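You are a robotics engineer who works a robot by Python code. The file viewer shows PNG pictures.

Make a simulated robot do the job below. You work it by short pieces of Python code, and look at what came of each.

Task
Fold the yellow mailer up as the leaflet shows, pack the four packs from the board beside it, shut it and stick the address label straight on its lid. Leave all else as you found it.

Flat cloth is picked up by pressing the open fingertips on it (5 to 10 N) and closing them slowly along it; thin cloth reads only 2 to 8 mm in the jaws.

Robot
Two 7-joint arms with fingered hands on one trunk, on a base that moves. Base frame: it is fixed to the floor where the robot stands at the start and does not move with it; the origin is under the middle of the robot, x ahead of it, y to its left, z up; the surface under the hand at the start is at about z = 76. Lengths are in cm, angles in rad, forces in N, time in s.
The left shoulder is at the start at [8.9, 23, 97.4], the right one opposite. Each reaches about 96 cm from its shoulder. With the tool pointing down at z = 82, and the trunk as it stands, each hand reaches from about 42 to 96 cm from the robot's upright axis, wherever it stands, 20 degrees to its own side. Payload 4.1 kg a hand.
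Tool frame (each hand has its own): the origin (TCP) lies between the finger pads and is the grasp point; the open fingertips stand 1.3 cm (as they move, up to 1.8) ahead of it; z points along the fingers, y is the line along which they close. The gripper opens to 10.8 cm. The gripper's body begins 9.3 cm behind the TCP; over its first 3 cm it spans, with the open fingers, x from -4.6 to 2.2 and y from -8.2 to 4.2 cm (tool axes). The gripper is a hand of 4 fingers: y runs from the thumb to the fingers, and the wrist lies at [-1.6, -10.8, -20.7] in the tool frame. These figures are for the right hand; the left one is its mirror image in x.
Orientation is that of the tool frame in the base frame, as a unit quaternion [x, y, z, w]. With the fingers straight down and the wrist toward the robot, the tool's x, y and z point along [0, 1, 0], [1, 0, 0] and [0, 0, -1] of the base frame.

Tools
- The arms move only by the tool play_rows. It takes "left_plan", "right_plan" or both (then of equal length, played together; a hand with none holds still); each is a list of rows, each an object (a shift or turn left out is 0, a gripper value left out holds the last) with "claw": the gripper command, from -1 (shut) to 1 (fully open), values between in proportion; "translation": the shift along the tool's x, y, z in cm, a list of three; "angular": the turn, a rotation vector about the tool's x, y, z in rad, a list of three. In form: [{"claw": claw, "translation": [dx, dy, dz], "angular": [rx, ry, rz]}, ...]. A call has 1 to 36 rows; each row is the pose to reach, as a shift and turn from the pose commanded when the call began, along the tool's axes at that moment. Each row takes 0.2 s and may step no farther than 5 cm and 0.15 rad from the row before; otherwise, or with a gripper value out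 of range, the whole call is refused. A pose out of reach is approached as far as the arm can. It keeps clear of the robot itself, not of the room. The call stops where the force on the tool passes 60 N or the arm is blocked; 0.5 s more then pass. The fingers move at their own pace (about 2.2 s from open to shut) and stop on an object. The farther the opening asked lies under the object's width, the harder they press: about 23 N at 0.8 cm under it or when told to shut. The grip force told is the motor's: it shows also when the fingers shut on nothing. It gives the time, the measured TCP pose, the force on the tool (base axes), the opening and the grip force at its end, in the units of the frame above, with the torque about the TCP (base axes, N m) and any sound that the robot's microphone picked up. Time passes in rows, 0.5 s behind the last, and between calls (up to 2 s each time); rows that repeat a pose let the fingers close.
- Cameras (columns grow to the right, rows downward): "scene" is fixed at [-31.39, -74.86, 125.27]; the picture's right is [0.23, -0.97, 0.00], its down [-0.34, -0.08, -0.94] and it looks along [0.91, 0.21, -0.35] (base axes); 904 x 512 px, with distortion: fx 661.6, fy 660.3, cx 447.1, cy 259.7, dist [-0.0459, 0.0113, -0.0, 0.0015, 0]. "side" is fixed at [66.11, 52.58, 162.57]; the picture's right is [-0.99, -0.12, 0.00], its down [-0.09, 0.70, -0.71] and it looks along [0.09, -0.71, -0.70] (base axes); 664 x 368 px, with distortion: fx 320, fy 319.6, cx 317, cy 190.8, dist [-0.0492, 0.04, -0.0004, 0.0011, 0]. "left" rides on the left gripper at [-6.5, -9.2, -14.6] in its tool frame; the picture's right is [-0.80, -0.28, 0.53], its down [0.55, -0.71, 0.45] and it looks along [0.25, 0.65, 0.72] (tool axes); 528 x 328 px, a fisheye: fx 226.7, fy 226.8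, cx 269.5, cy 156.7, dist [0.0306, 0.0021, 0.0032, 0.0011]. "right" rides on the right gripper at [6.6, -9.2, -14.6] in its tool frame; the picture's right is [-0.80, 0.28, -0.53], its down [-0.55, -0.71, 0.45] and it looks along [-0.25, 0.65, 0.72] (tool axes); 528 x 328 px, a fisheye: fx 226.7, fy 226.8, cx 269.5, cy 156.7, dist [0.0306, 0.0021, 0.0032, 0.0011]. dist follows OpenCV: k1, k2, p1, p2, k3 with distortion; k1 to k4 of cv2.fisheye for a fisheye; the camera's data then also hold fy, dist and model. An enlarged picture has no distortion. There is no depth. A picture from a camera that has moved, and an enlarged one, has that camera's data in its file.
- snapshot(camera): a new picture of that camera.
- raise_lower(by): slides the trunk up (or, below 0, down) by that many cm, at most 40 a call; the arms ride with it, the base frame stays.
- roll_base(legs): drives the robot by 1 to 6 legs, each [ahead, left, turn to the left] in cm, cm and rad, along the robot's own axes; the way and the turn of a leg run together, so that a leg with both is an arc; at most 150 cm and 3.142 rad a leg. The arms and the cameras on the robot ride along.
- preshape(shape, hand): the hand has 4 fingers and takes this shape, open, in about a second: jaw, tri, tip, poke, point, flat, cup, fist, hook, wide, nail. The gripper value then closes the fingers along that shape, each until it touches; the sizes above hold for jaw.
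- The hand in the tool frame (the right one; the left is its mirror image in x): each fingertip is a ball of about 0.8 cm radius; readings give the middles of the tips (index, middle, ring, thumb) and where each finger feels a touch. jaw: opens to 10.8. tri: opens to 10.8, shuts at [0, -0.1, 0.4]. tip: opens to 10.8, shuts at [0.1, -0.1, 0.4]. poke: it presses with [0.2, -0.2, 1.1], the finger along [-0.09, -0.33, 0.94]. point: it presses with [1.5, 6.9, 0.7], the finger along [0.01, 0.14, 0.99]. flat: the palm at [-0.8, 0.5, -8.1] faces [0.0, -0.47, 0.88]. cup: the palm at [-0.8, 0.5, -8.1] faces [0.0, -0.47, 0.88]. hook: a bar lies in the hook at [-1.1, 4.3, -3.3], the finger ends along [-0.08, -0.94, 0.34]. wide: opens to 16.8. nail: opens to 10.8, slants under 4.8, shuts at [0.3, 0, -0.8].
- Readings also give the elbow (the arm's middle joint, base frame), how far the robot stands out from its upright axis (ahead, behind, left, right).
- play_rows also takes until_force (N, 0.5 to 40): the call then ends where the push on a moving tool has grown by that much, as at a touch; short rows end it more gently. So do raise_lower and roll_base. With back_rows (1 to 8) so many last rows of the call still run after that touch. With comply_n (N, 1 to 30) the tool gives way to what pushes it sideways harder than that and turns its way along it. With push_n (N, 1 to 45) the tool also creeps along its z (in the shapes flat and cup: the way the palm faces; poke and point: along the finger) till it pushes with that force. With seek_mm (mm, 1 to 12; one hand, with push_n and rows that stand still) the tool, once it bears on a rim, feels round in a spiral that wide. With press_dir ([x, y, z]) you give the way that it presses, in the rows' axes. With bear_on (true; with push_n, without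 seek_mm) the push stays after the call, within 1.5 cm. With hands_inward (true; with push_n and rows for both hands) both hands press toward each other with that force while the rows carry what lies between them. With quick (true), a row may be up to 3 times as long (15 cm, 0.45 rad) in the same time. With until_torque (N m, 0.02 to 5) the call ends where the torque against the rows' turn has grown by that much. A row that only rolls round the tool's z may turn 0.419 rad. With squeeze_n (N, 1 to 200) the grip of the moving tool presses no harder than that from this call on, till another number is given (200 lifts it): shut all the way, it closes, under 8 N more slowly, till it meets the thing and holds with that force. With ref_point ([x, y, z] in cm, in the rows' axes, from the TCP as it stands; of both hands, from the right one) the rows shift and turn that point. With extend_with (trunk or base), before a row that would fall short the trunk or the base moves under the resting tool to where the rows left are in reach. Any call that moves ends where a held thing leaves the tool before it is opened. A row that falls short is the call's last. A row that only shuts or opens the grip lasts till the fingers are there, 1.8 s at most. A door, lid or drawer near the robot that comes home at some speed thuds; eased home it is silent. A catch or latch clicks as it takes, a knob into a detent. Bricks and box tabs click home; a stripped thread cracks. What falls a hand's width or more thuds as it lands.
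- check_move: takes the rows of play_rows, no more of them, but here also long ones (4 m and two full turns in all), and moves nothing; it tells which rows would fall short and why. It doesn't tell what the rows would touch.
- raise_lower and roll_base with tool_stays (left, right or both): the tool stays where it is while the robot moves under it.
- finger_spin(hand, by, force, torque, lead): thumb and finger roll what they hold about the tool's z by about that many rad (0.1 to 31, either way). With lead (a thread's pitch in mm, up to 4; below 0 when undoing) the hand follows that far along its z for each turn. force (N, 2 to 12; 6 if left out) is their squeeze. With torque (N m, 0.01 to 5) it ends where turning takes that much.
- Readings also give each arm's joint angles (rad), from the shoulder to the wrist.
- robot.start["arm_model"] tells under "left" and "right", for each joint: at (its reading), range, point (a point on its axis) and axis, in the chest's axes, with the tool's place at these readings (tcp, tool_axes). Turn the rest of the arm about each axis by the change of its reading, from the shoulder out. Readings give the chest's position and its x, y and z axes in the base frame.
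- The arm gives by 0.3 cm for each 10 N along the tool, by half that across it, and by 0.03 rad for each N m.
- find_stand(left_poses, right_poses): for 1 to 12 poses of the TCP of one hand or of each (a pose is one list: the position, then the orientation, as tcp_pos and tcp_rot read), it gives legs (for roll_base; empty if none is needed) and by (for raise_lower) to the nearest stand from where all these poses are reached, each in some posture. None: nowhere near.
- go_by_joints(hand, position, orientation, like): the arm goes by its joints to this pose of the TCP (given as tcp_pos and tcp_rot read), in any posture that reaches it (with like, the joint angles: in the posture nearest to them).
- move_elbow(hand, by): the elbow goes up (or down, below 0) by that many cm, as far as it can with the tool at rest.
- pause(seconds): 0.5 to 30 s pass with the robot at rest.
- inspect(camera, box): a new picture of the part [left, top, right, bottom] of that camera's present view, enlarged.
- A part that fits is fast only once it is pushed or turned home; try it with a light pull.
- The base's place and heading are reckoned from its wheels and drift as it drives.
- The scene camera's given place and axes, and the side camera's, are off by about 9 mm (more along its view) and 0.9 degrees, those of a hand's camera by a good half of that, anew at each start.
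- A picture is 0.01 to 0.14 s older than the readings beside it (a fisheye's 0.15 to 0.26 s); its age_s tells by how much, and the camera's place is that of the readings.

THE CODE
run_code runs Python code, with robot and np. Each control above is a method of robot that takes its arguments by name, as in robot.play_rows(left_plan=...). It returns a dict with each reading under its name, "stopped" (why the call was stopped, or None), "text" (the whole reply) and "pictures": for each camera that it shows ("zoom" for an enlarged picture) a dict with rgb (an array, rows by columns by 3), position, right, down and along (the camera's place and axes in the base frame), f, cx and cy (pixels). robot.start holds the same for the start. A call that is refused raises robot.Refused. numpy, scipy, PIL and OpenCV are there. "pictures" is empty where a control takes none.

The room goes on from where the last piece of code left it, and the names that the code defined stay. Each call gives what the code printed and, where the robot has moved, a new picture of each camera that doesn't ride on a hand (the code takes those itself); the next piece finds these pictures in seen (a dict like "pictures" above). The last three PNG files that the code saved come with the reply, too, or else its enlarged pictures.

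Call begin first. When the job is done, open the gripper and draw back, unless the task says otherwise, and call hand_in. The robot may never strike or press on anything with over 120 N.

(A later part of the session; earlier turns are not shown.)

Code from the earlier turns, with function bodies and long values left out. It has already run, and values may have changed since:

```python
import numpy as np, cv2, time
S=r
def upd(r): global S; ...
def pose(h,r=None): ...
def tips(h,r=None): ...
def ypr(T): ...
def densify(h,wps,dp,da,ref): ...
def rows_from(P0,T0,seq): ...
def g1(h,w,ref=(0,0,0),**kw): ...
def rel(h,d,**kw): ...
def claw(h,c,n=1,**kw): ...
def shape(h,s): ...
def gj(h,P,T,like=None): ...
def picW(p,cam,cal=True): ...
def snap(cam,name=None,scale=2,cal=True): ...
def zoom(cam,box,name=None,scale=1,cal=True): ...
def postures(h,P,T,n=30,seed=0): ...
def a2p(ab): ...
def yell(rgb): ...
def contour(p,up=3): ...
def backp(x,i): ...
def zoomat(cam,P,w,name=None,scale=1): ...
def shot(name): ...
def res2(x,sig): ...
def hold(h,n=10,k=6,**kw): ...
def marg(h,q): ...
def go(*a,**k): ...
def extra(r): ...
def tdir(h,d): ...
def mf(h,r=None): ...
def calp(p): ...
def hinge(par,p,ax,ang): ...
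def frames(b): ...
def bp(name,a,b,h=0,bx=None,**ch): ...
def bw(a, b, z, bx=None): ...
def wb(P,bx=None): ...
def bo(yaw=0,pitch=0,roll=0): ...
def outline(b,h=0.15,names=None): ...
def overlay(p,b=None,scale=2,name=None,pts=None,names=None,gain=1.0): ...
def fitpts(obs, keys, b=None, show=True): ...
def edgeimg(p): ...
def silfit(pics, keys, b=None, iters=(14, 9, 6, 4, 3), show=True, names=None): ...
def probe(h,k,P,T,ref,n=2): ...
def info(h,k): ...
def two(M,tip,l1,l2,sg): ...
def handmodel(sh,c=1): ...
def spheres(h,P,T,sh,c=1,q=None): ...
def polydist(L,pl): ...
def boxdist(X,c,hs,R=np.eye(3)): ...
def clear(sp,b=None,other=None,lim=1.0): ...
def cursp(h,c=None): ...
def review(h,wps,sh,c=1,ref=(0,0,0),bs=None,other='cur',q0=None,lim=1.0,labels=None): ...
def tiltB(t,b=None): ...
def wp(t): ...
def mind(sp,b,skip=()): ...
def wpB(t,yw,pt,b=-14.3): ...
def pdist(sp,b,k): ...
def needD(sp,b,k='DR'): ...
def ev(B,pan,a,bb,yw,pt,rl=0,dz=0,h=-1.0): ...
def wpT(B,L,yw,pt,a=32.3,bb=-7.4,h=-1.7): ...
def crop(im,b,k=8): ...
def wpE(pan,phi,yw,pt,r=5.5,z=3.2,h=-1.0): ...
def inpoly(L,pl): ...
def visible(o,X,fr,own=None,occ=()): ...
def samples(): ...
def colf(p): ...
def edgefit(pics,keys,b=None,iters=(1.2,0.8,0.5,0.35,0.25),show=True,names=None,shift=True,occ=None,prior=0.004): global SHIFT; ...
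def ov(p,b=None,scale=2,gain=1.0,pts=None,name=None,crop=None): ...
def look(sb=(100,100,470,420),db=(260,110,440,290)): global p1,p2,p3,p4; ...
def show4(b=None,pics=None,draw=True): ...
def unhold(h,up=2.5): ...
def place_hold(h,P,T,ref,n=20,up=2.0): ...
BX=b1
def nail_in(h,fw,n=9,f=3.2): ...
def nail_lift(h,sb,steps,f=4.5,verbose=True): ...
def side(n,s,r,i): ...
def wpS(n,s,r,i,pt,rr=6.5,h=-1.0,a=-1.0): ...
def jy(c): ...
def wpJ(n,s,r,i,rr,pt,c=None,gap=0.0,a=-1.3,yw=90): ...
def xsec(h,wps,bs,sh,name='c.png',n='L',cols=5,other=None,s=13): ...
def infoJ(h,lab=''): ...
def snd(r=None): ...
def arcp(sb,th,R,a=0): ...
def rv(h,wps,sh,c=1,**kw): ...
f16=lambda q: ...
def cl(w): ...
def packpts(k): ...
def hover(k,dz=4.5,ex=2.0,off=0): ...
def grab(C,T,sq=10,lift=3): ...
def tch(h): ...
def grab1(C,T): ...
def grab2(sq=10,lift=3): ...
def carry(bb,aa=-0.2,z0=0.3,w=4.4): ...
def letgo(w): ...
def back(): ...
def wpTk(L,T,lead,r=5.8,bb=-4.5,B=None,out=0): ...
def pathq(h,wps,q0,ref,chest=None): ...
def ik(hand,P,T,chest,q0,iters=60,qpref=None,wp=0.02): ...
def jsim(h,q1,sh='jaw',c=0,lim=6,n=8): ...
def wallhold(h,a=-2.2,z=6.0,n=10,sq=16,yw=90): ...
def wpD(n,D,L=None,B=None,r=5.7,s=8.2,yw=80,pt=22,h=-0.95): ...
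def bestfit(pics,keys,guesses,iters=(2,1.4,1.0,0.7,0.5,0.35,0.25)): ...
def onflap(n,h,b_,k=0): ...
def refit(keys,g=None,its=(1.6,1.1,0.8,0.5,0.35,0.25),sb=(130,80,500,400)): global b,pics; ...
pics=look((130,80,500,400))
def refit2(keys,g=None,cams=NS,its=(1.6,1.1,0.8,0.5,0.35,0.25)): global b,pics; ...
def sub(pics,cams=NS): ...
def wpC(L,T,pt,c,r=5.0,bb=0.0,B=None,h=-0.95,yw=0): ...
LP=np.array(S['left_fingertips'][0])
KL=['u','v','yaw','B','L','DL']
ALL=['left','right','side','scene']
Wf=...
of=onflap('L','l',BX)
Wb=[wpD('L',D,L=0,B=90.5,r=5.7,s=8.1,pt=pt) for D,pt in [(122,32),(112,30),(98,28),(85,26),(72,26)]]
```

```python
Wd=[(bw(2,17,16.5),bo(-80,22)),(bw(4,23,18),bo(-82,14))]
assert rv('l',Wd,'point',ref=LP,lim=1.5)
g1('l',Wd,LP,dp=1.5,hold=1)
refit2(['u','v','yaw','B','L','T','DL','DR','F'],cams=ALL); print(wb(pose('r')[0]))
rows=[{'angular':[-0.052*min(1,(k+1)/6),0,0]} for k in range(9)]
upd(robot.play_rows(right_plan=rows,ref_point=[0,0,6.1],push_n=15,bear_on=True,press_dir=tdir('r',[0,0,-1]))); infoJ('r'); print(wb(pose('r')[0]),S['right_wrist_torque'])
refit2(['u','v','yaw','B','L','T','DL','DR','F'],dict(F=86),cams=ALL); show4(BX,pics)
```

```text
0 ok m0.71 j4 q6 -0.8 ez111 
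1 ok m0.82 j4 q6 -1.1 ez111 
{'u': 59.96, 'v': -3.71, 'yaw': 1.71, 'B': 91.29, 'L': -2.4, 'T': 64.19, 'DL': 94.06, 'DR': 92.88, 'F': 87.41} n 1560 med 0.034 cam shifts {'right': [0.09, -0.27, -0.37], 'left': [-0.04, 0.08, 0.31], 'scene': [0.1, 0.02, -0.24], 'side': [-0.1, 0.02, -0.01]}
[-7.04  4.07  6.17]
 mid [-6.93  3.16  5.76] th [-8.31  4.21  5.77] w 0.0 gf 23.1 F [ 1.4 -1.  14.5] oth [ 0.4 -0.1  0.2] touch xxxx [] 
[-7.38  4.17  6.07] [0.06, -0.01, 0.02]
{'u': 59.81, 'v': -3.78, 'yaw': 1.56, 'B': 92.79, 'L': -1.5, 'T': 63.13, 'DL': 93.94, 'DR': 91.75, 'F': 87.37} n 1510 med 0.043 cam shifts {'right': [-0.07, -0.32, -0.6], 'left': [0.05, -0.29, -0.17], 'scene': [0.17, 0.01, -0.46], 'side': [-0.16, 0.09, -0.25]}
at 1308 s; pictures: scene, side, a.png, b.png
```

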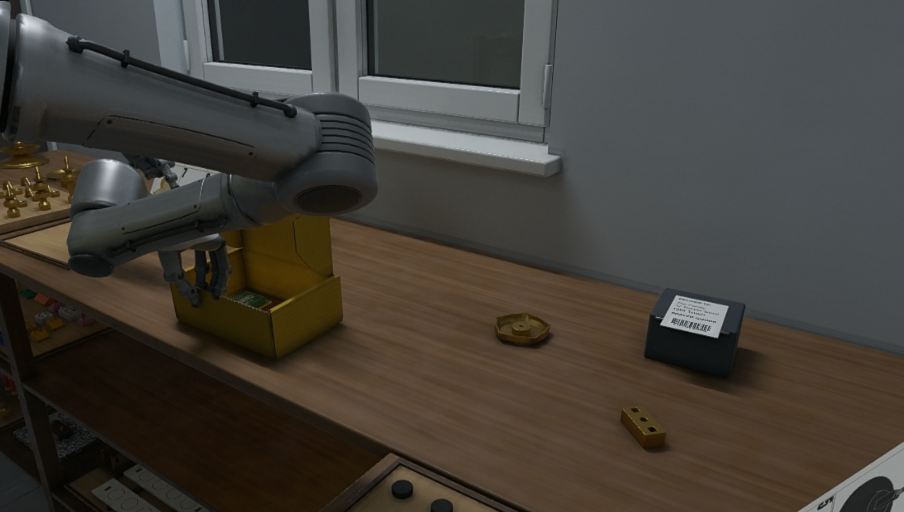

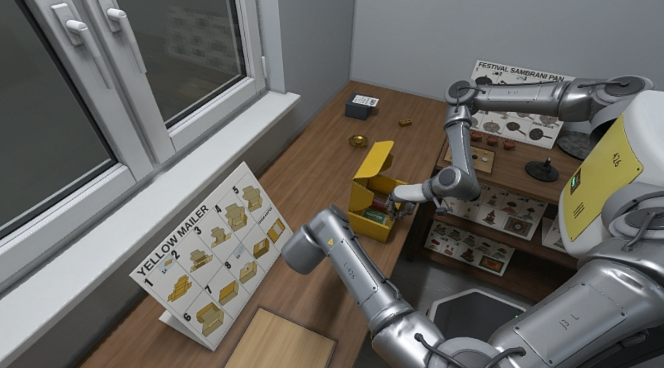

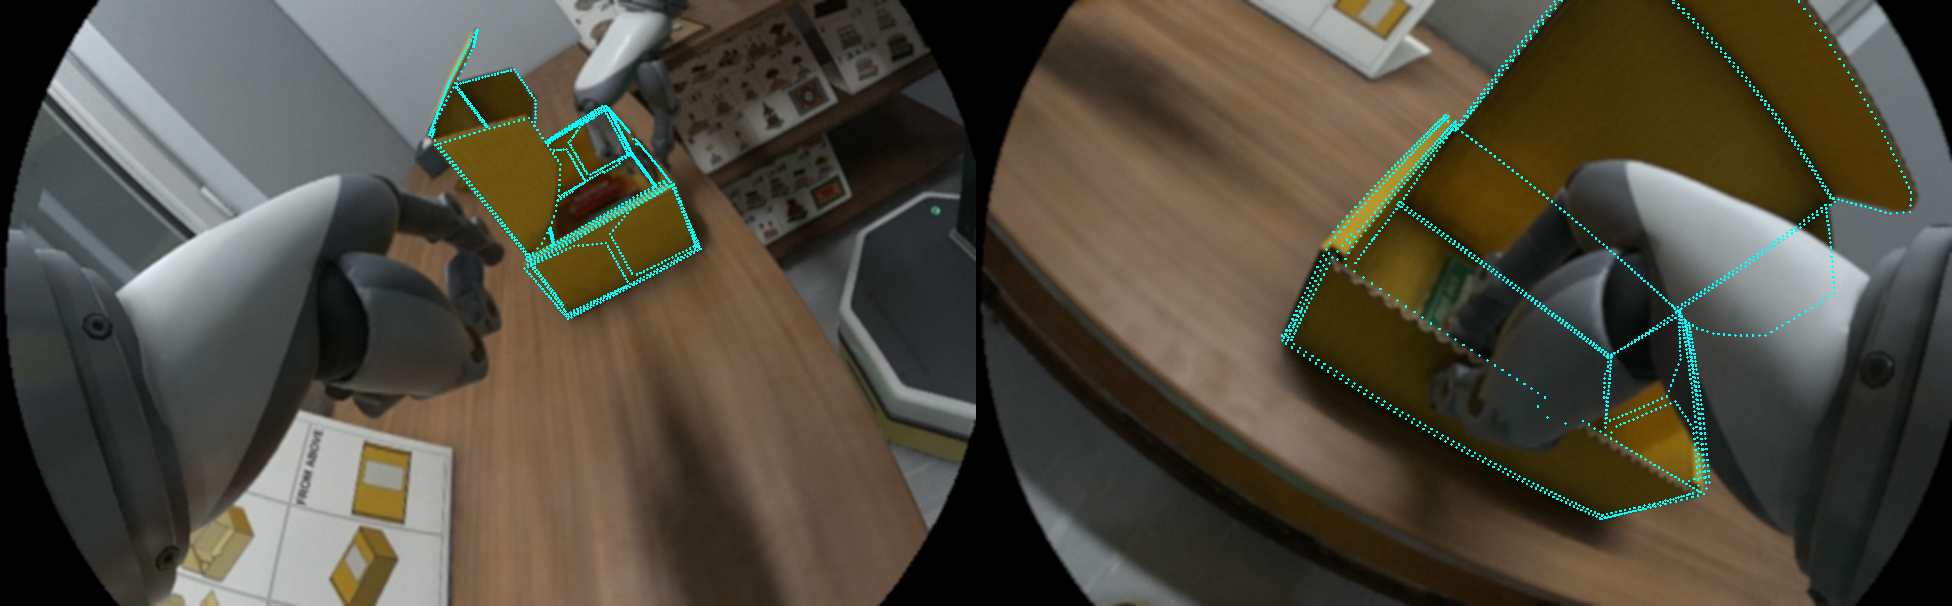

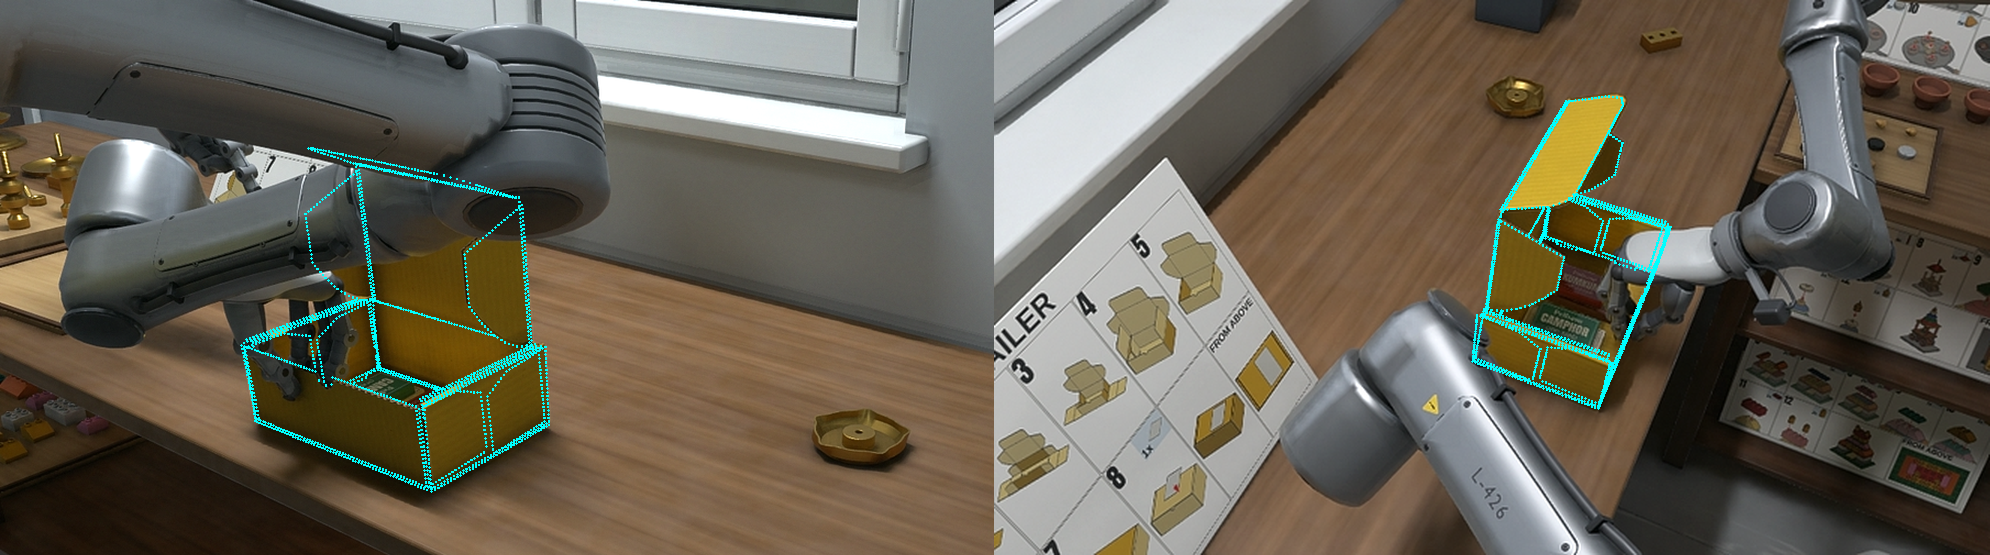

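```python
rows=[{'angular':[0.052*min(1,(k+1)/6),0,0]} for k in range(8)]
upd(robot.play_rows(right_plan=rows,ref_point=[0,0,6.1],push_n=15,bear_on=True,press_dir=tdir('r',[0,0,-1]))); infoJ('r')
upd(robot.play_rows(right_plan=[{}]*6,push_n=2,press_dir=tdir('r',[0,0,-1])))
claw('r',-0.35,4); infoJ('r')
P,T=pose('r'); print(wb(P))
Wd=[(P+[0,0,4.5],T),(bw(-10,2,13),bo(5,8))]
assert rv('r',Wd,'jaw',-0.35)
g1('r',Wd,dp=1.2,hold=2); infoJ('r')
KA=['u','v','yaw','B','L','T','DL','DR','F']
refit2(KA,dict(B=91,L=-2),cams=ALL); show4(BX,pics)
```

```text
mid [-6.46  3.29  5.72] th [-7.84  4.33  5.8 ] w 0.0 gf 22.5 F [-0.2 -0.9 14.8] oth [ 0.1  0.1 -0. ] touch xxxx [] 
 mid [-4.45  3.32  5.77] th [-9.62  3.95  5.63] w 3.57 gf 0.1 F [0.4 0.3 0.7] oth [-0.2  0.1 -0. ] touch None [] 
[-7.04  4.13  6.1 ]
0 ok m0.28 j4 q6 -1.6 ez111 
1 ok m0.13 j4 q6 -1.7 ez110 
 mid [-7.19  1.44 12.87] th [-12.36   1.76  12.32] w 3.57 gf 0.0 F [ 0.1 -0.1  0.3] oth [ 0.4  0.  -0. ] touch None [] 
{'u': 59.9, 'v': -3.71, 'yaw': 1.71, 'B': 90.96, 'L': -1.67, 'T': 63.72, 'DL': 91.76, 'DR': 92.57, 'F': 87.76} n 1711 med 0.038 cam shifts {'right': [0.04, -0.3, -0.2], 'left': [-0.04, 0.08, 0.35], 'scene': [0.11, 0.03, -0.26], 'side': [-0.11, 0.01, 0.01]}
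at 1317 s; pictures: scene, side, a.png, b.png
```

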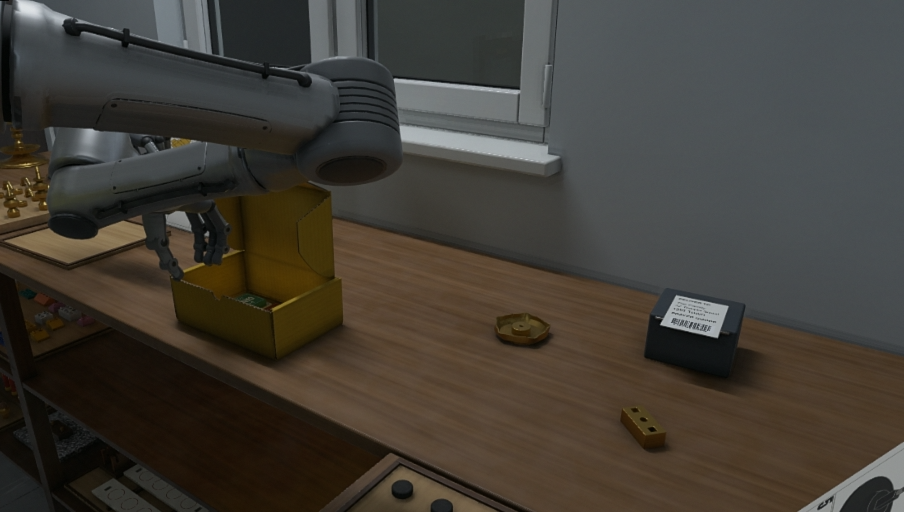

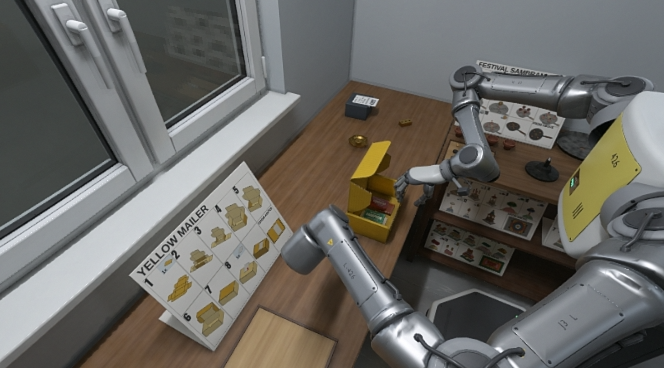

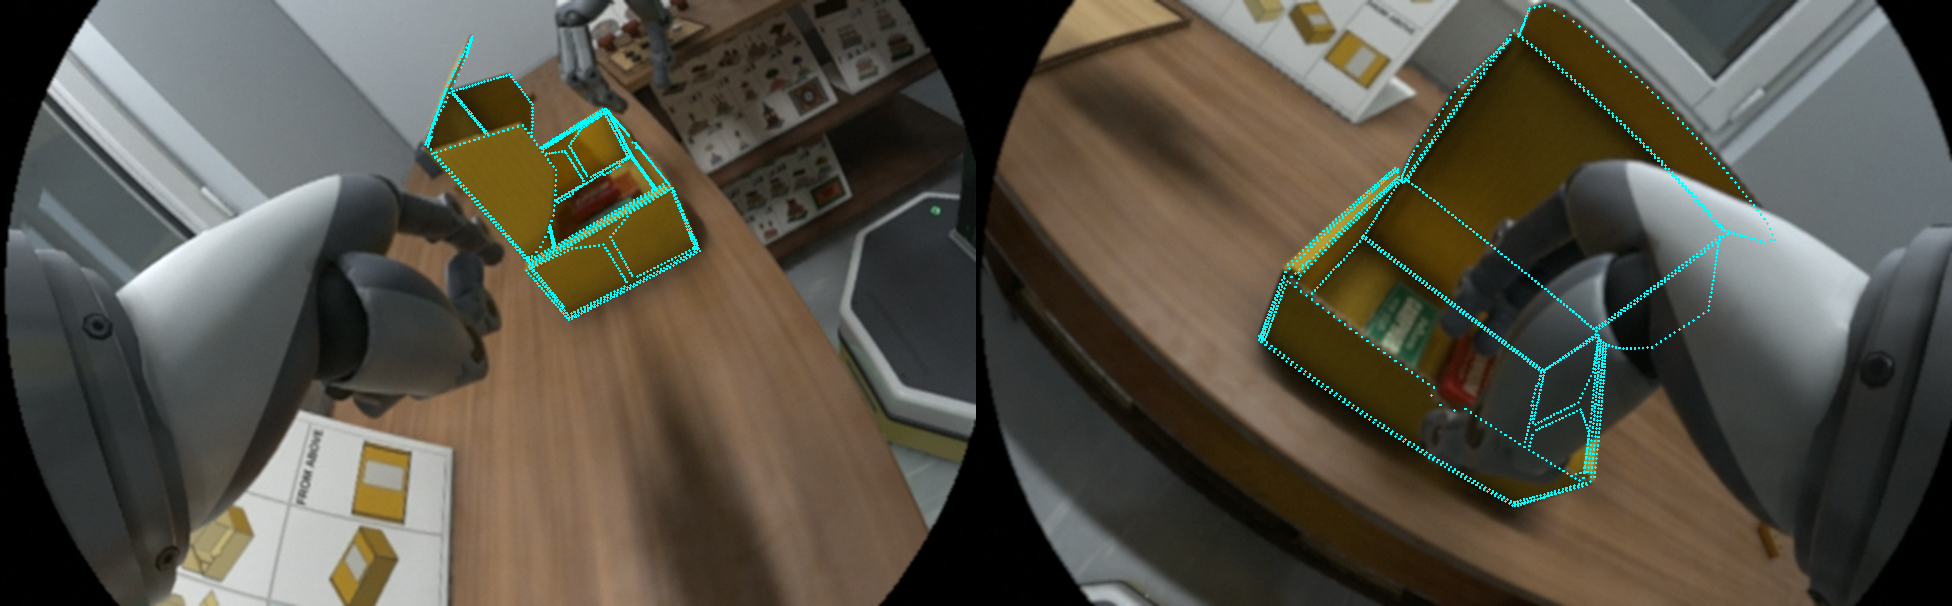

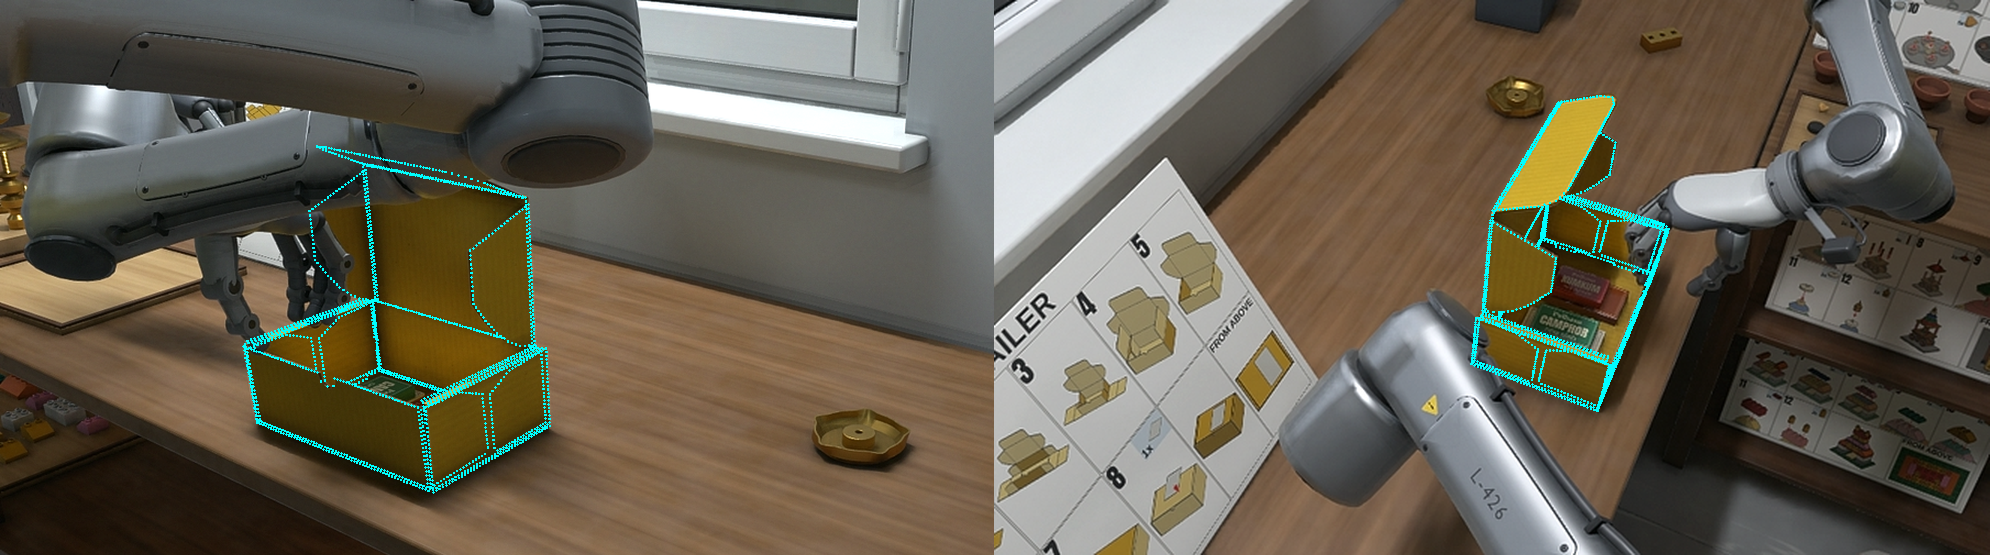

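```python
c0=cl(5.5)
Wd=[(bw(-8.5,5,17),bo(0,0),-0.35),(bw(-7.5,7,23),bo(0,-4),-0.35),(bw(-6,7,28),bo(0,-4),-0.35),(bw(0,4,29.5),bo(0,3),c0)]
w=wpC(-1,63,10,c0,r=5.3,bb=0.5,h=-2.5); Wd.append(w); print(wb(w[0]))
rv('r',Wd,'jaw',-0.35,lim=3)
print(g1('r',Wd,check=True)['text'][:300])
```

```text
[ 6.81  0.75 27.31]
0 ok m0.18 j4 q6 -1.6 ez118 
1 ok m0.21 j4 q6 -1.5 ez126 T:mid2 2.2,mid1 2.2
2 ok m0.24 j4 q6 -1.5 ez131 
3 ok m0.30 j4 q6 -1.4 ez131 
4 ok m0.43 j4 q6 -1.4 ez127 T:th3 2.1
every row is in reach
right fingertips at the last pose, as now bent (base frame): [[64.0, -26.0, 103.5], [63.5, -27.7, 103.5], [62.9, -29.5, 103.9], [58.9, -25.4, 102.6]]
every row is in reach
right fingertips at the last pose, as now bent (base frame): [[64.0, -26.0, 103.5], [63.5, -27.7, 103.5], [62.9, -29.5, 103.9], [58.9, -25.4, 102.6]]
at 1317 s; pictures: scene, side
```

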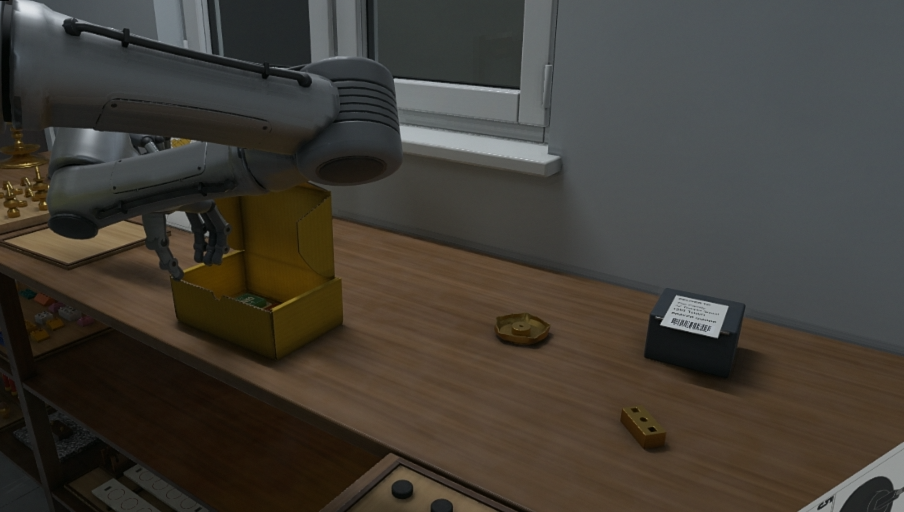

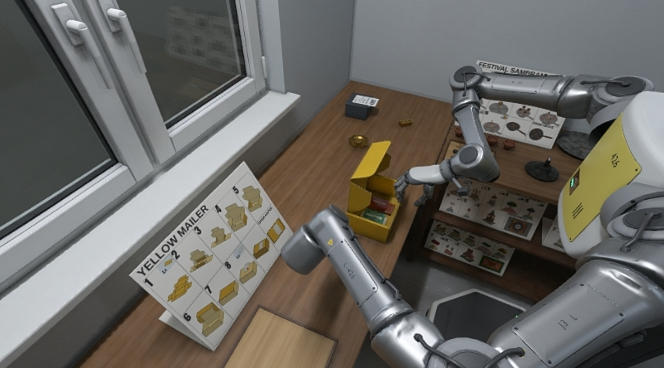

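```python
g1('r',Wd,dp=1.8,hold=3); infoJ('r'); print(S['right_fingertips'])
refit2(KA,cams=ALL); show4(BX,pics)
def onpanel(name,P,bx=None):
    bx=BX if bx is None else bx
    O=bp(name,0,0,0,bx=bx); A=bp(name,1,0,0,bx=bx)-O; Bv=bp(name,0,1,0,bx=bx)-O; H=bp(name,0,0,1,bx=bx)-O
    d=np.array(P)-O; return np.array([d@A,d@Bv,d@H])
def rep():
    t=tips('r'); x=onpanel('T',t[3])-[28.74,0,0]; y=[(onpanel('L',t[k])-[14.92,0,0]).round(2) for k in range(3)]
    print('thumb on tuck',x.round(2),'fingers on lid',*y,'tuck tip',wb(bp('T',35.95,0,-0.15)).round(2))
rep()
```

```text
mid [10.38 -0.16 27.59] th [ 3.47  0.34 26.36] w 5.31 gf 0.3 F [0.4 0.1 0.3] oth [ 0.   0.2 -0.4] touch None [] 
[[0.92, 3.51, 0.43], [-0.84, 3.54, 0.39], [-2.77, 3.56, -0.01], [-0.35, -3.47, 0.37]]
{'u': 59.9, 'v': -3.75, 'yaw': 1.91, 'B': 90.6, 'L': -0.92, 'T': 60.77, 'DL': 92.88, 'DR': 93.13, 'F': 88.83} n 1886 med 0.048 cam shifts {'right': [-0.12, -0.14, -0.41], 'left': [0.03, -0.12, 0.2], 'scene': [0.14, 0.03, -0.27], 'side': [-0.12, 0.01, 0.09]}
thumb on tuck [ 5.42  0.37 -2.2 ] fingers on lid [19.61  1.61 -3.22] [19.66 -0.15 -3.23] [20.06 -2.08 -3.17] tuck tip [ 0.92  0.   25.46]
at 1321 s; pictures: scene, side, a.png, b.png
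```

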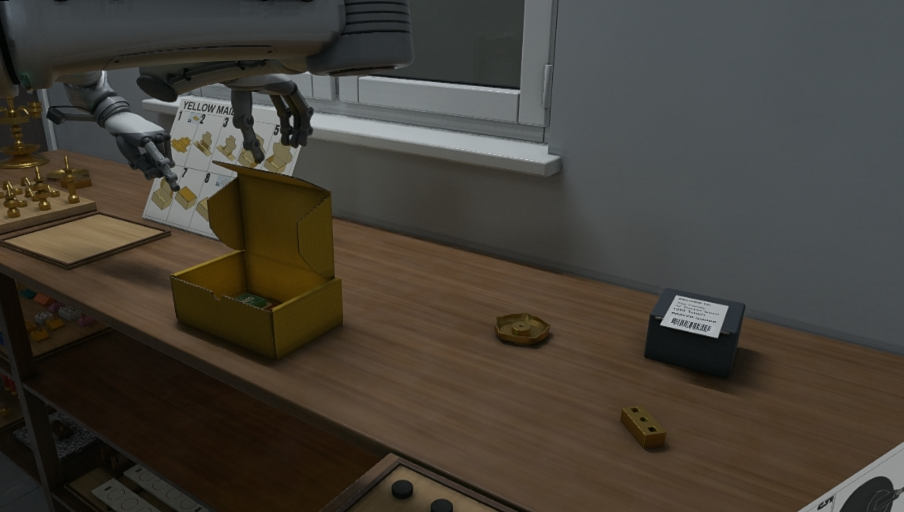

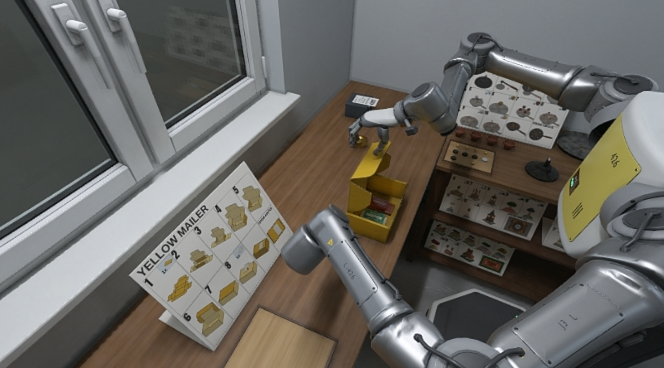

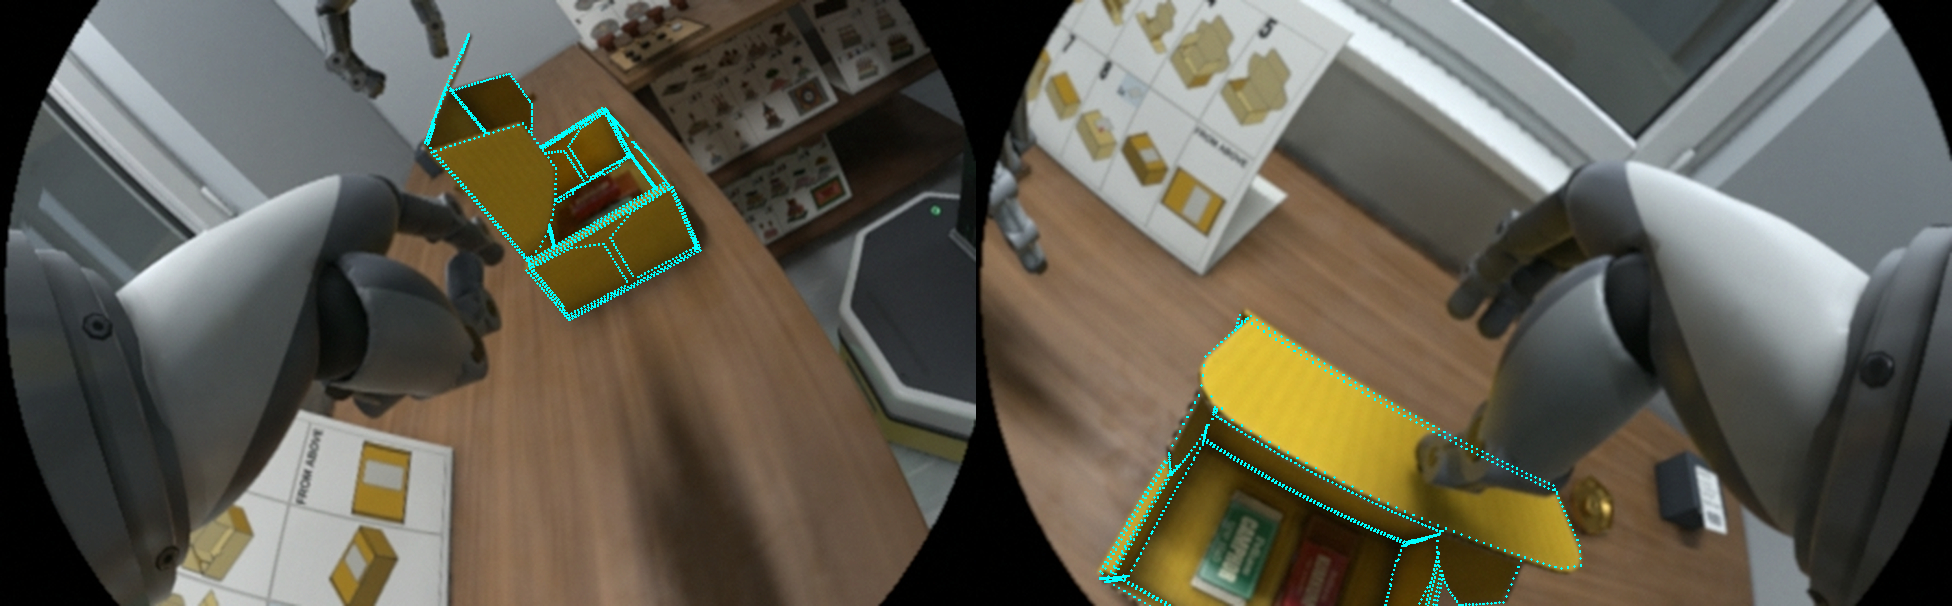

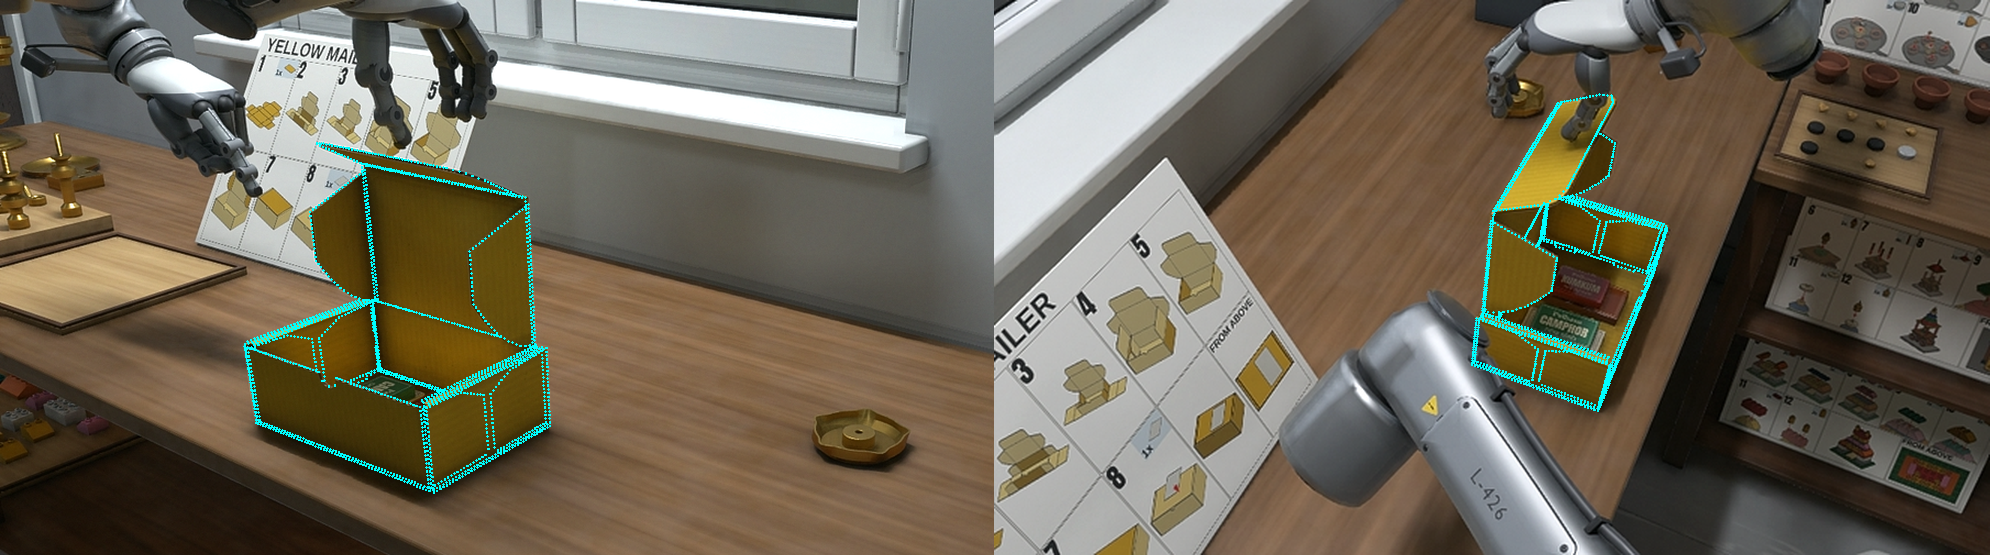

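```python
KC=['u','v','yaw','B','L','T','DL','DR']
Wc=[wpC(L,T,pt,c0,r=5.2,bb=0.5,B=90.6) for L,T,pt in [(-1,62,10),(4,67,10),(10,70,10),(17,71,11),(25,72,12)]]
g1('r',Wc,dp=0.7,hold=2); infoJ('r')
refit2(KC,dict(L=25,T=72),cams=ALL); show4(BX,pics); rep()
```

```text
mid [ 2.5  -0.28 22.29] th [-4.45  0.37 20.92] w 5.52 gf 0.0 F [-0.6  0.6  5.8] oth [ 0.3 -0.2  0.3] touch -x-- [] 
{'u': 59.95, 'v': -3.66, 'yaw': 1.9, 'B': 91.04, 'L': 20.01, 'T': 78.22, 'DL': 89.43, 'DR': 92.48} n 1529 med 0.053 cam shifts {'right': [-0.2, -0.2, -0.16], 'left': [0.12, -0.18, -0.0], 'scene': [0.18, 0.14, -0.3], 'side': [-0.17, -0.08, -0.11]}
thumb on tuck [ 6.43  0.28 -1.13] fingers on lid [14.98  1.62 -0.95] [15.01 -0.37 -0.91] [15.4  -2.07 -1.07] tuck tip [-5.12  0.   19.83]
at 1325 s; pictures: scene, side, a.png, b.png
```

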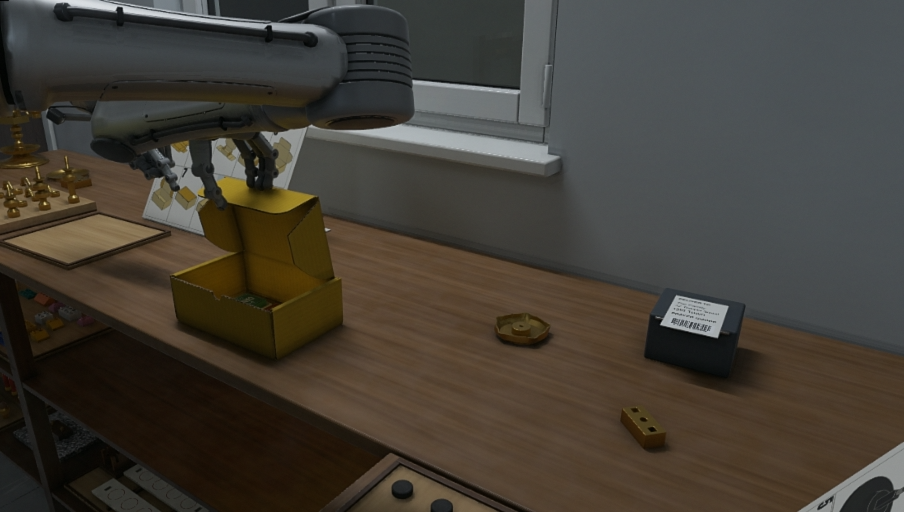

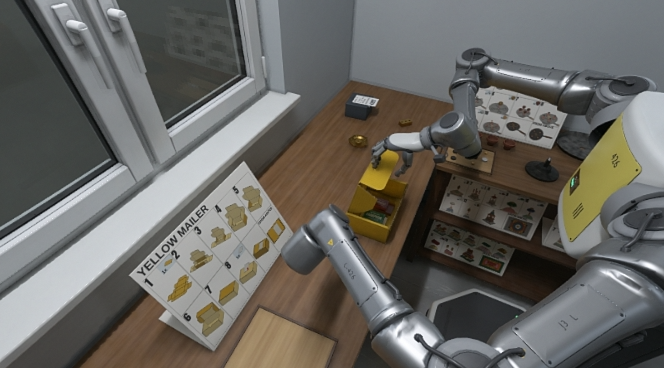

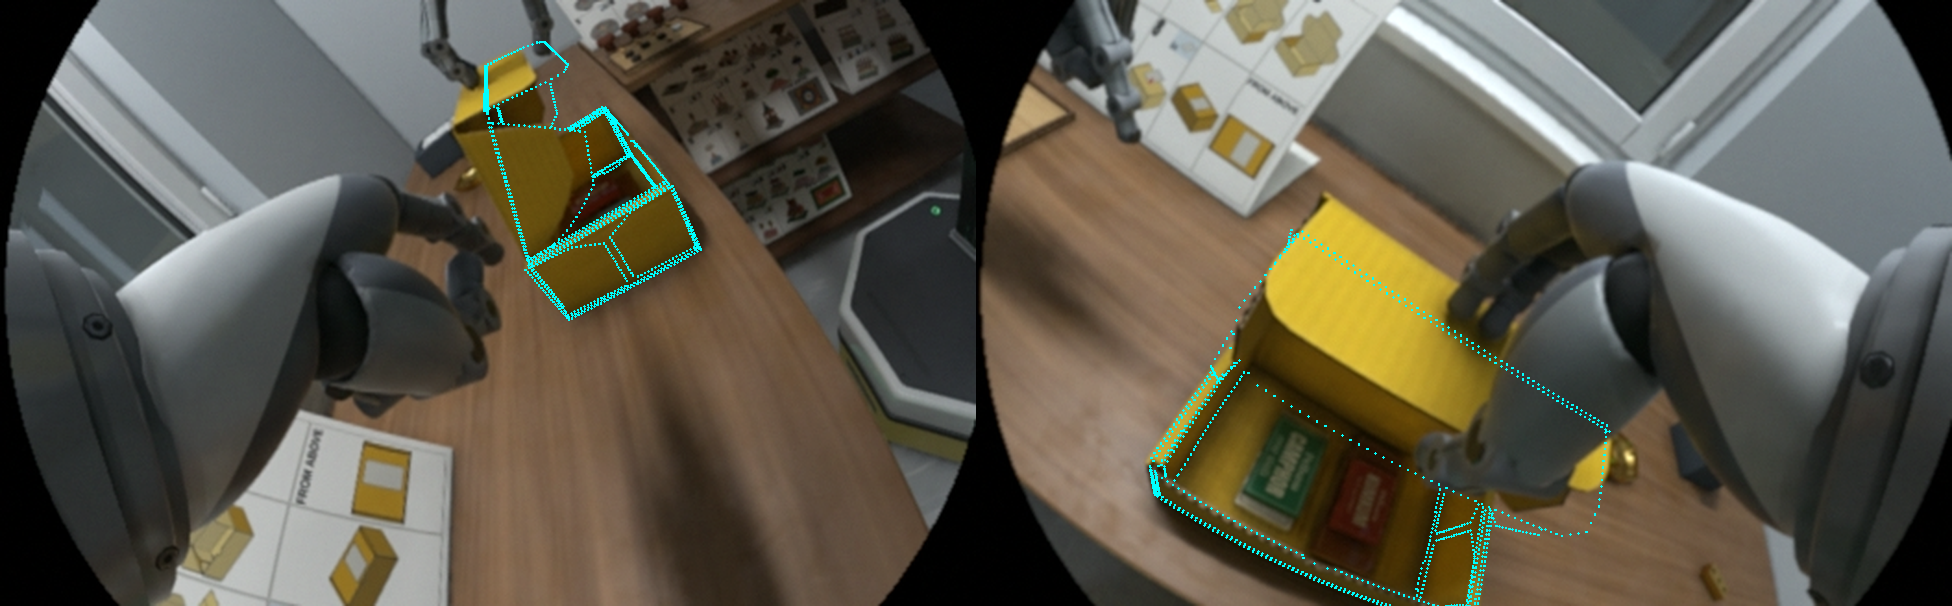

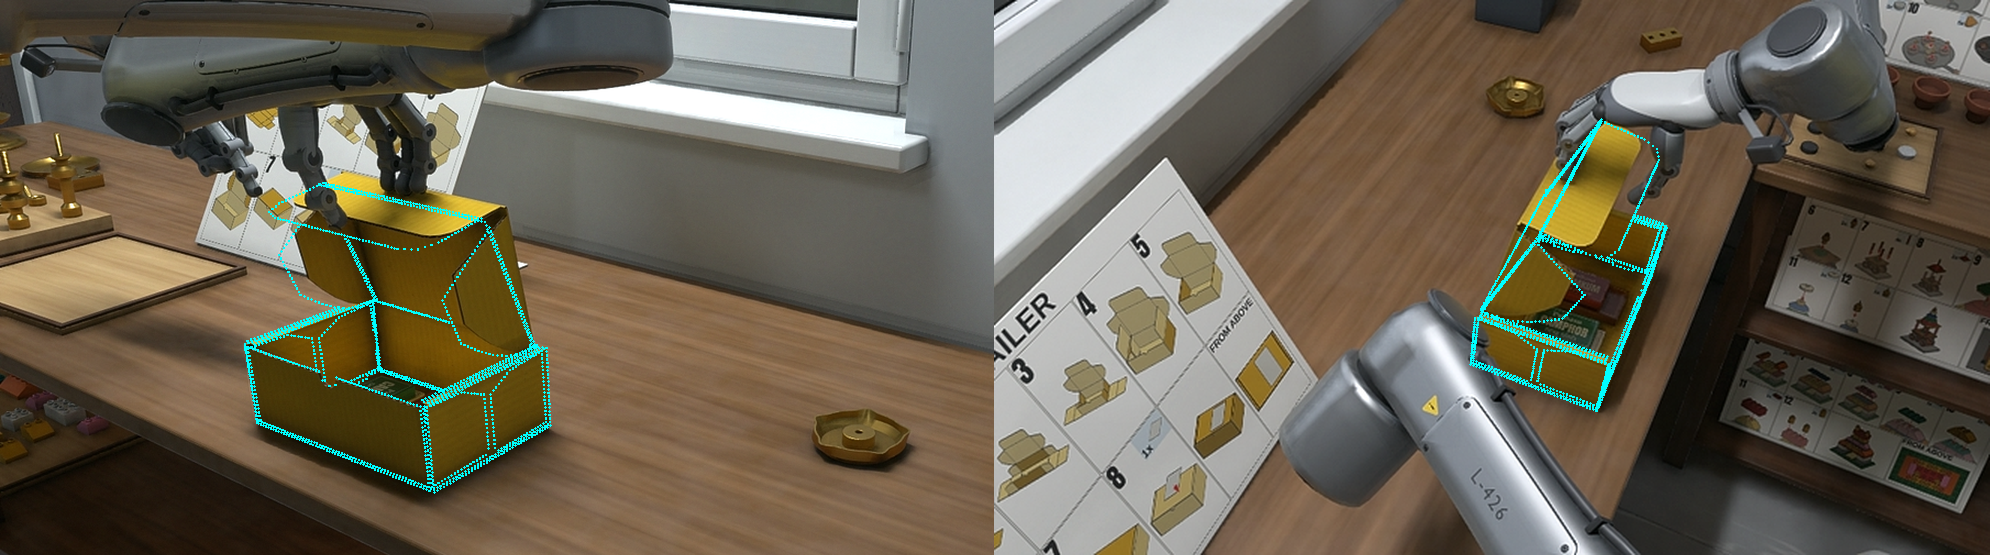

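```python
b=bestfit(pics,KC,[dict(BX,L=L,T=T,DL=93,DR=93) for L,T in [(8,80),(11,82),(13,78),(10,88)]]); BX.update(b); show4(BX,pics); rep()
print([ (onpanel('T',t)-[28.74,0,0]).round(2) for t in tips('r')])
```

```text
{'u': 60.01, 'v': -3.63, 'yaw': 2.11, 'B': 91.49, 'L': 8.87, 'T': 89.4, 'DL': 93.21, 'DR': 93.05} n 1820 med 0.045 cam shifts {'right': [-0.09, -0.21, -0.26], 'left': [0.06, -0.03, 0.13], 'scene': [0.08, -0.03, -0.15], 'side': [-0.08, 0.07, 0.06]}
{'u': 60.01, 'v': -3.63, 'yaw': 2.11, 'B': 91.47, 'L': 8.9, 'T': 89.38, 'DL': 93.18, 'DR': 93.1} n 1821 med 0.045 cam shifts {'right': [-0.09, -0.2, -0.26], 'left': [0.06, -0.03, 0.13], 'scene': [0.08, -0.03, -0.15], 'side': [-0.07, 0.07, 0.06]}
{'u': 60.01, 'v': -3.63, 'yaw': 2.11, 'B': 91.49, 'L': 8.86, 'T': 89.41, 'DL': 93.28, 'DR': 93.05} n 1820 med 0.045 cam shifts {'right': [-0.09, -0.2, -0.26], 'left': [0.06, -0.03, 0.12], 'scene': [0.08, -0.03, -0.15], 'side': [-0.07, 0.07, 0.05]}
{'u': 60.01, 'v': -3.63, 'yaw': 2.1, 'B': 91.52, 'L': 8.82, 'T': 89.43, 'DL': 93.2, 'DR': 92.96} n 1821 med 0.045 cam shifts {'right': [-0.09, -0.21, -0.26], 'left': [0.06, -0.04, 0.12], 'scene': [0.08, -0.03, -0.16], 'side': [-0.08, 0.07, 0.06]}
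thumb on tuck [ 8.97  0.27 -0.91] fingers on lid [14.9   1.58  1.84] [14.92 -0.41  1.88] [15.34 -2.11  1.81] tuck tip [-2.7  -0.   20.47]
[array([ 1.85,  1.58, -1.06]), array([ 1.9 , -0.41, -1.08]), array([ 1.83, -2.11, -1.5 ]), array([ 8.97,  0.27, -0.91])]
at 1325 s; pictures: a.png, b.png
```

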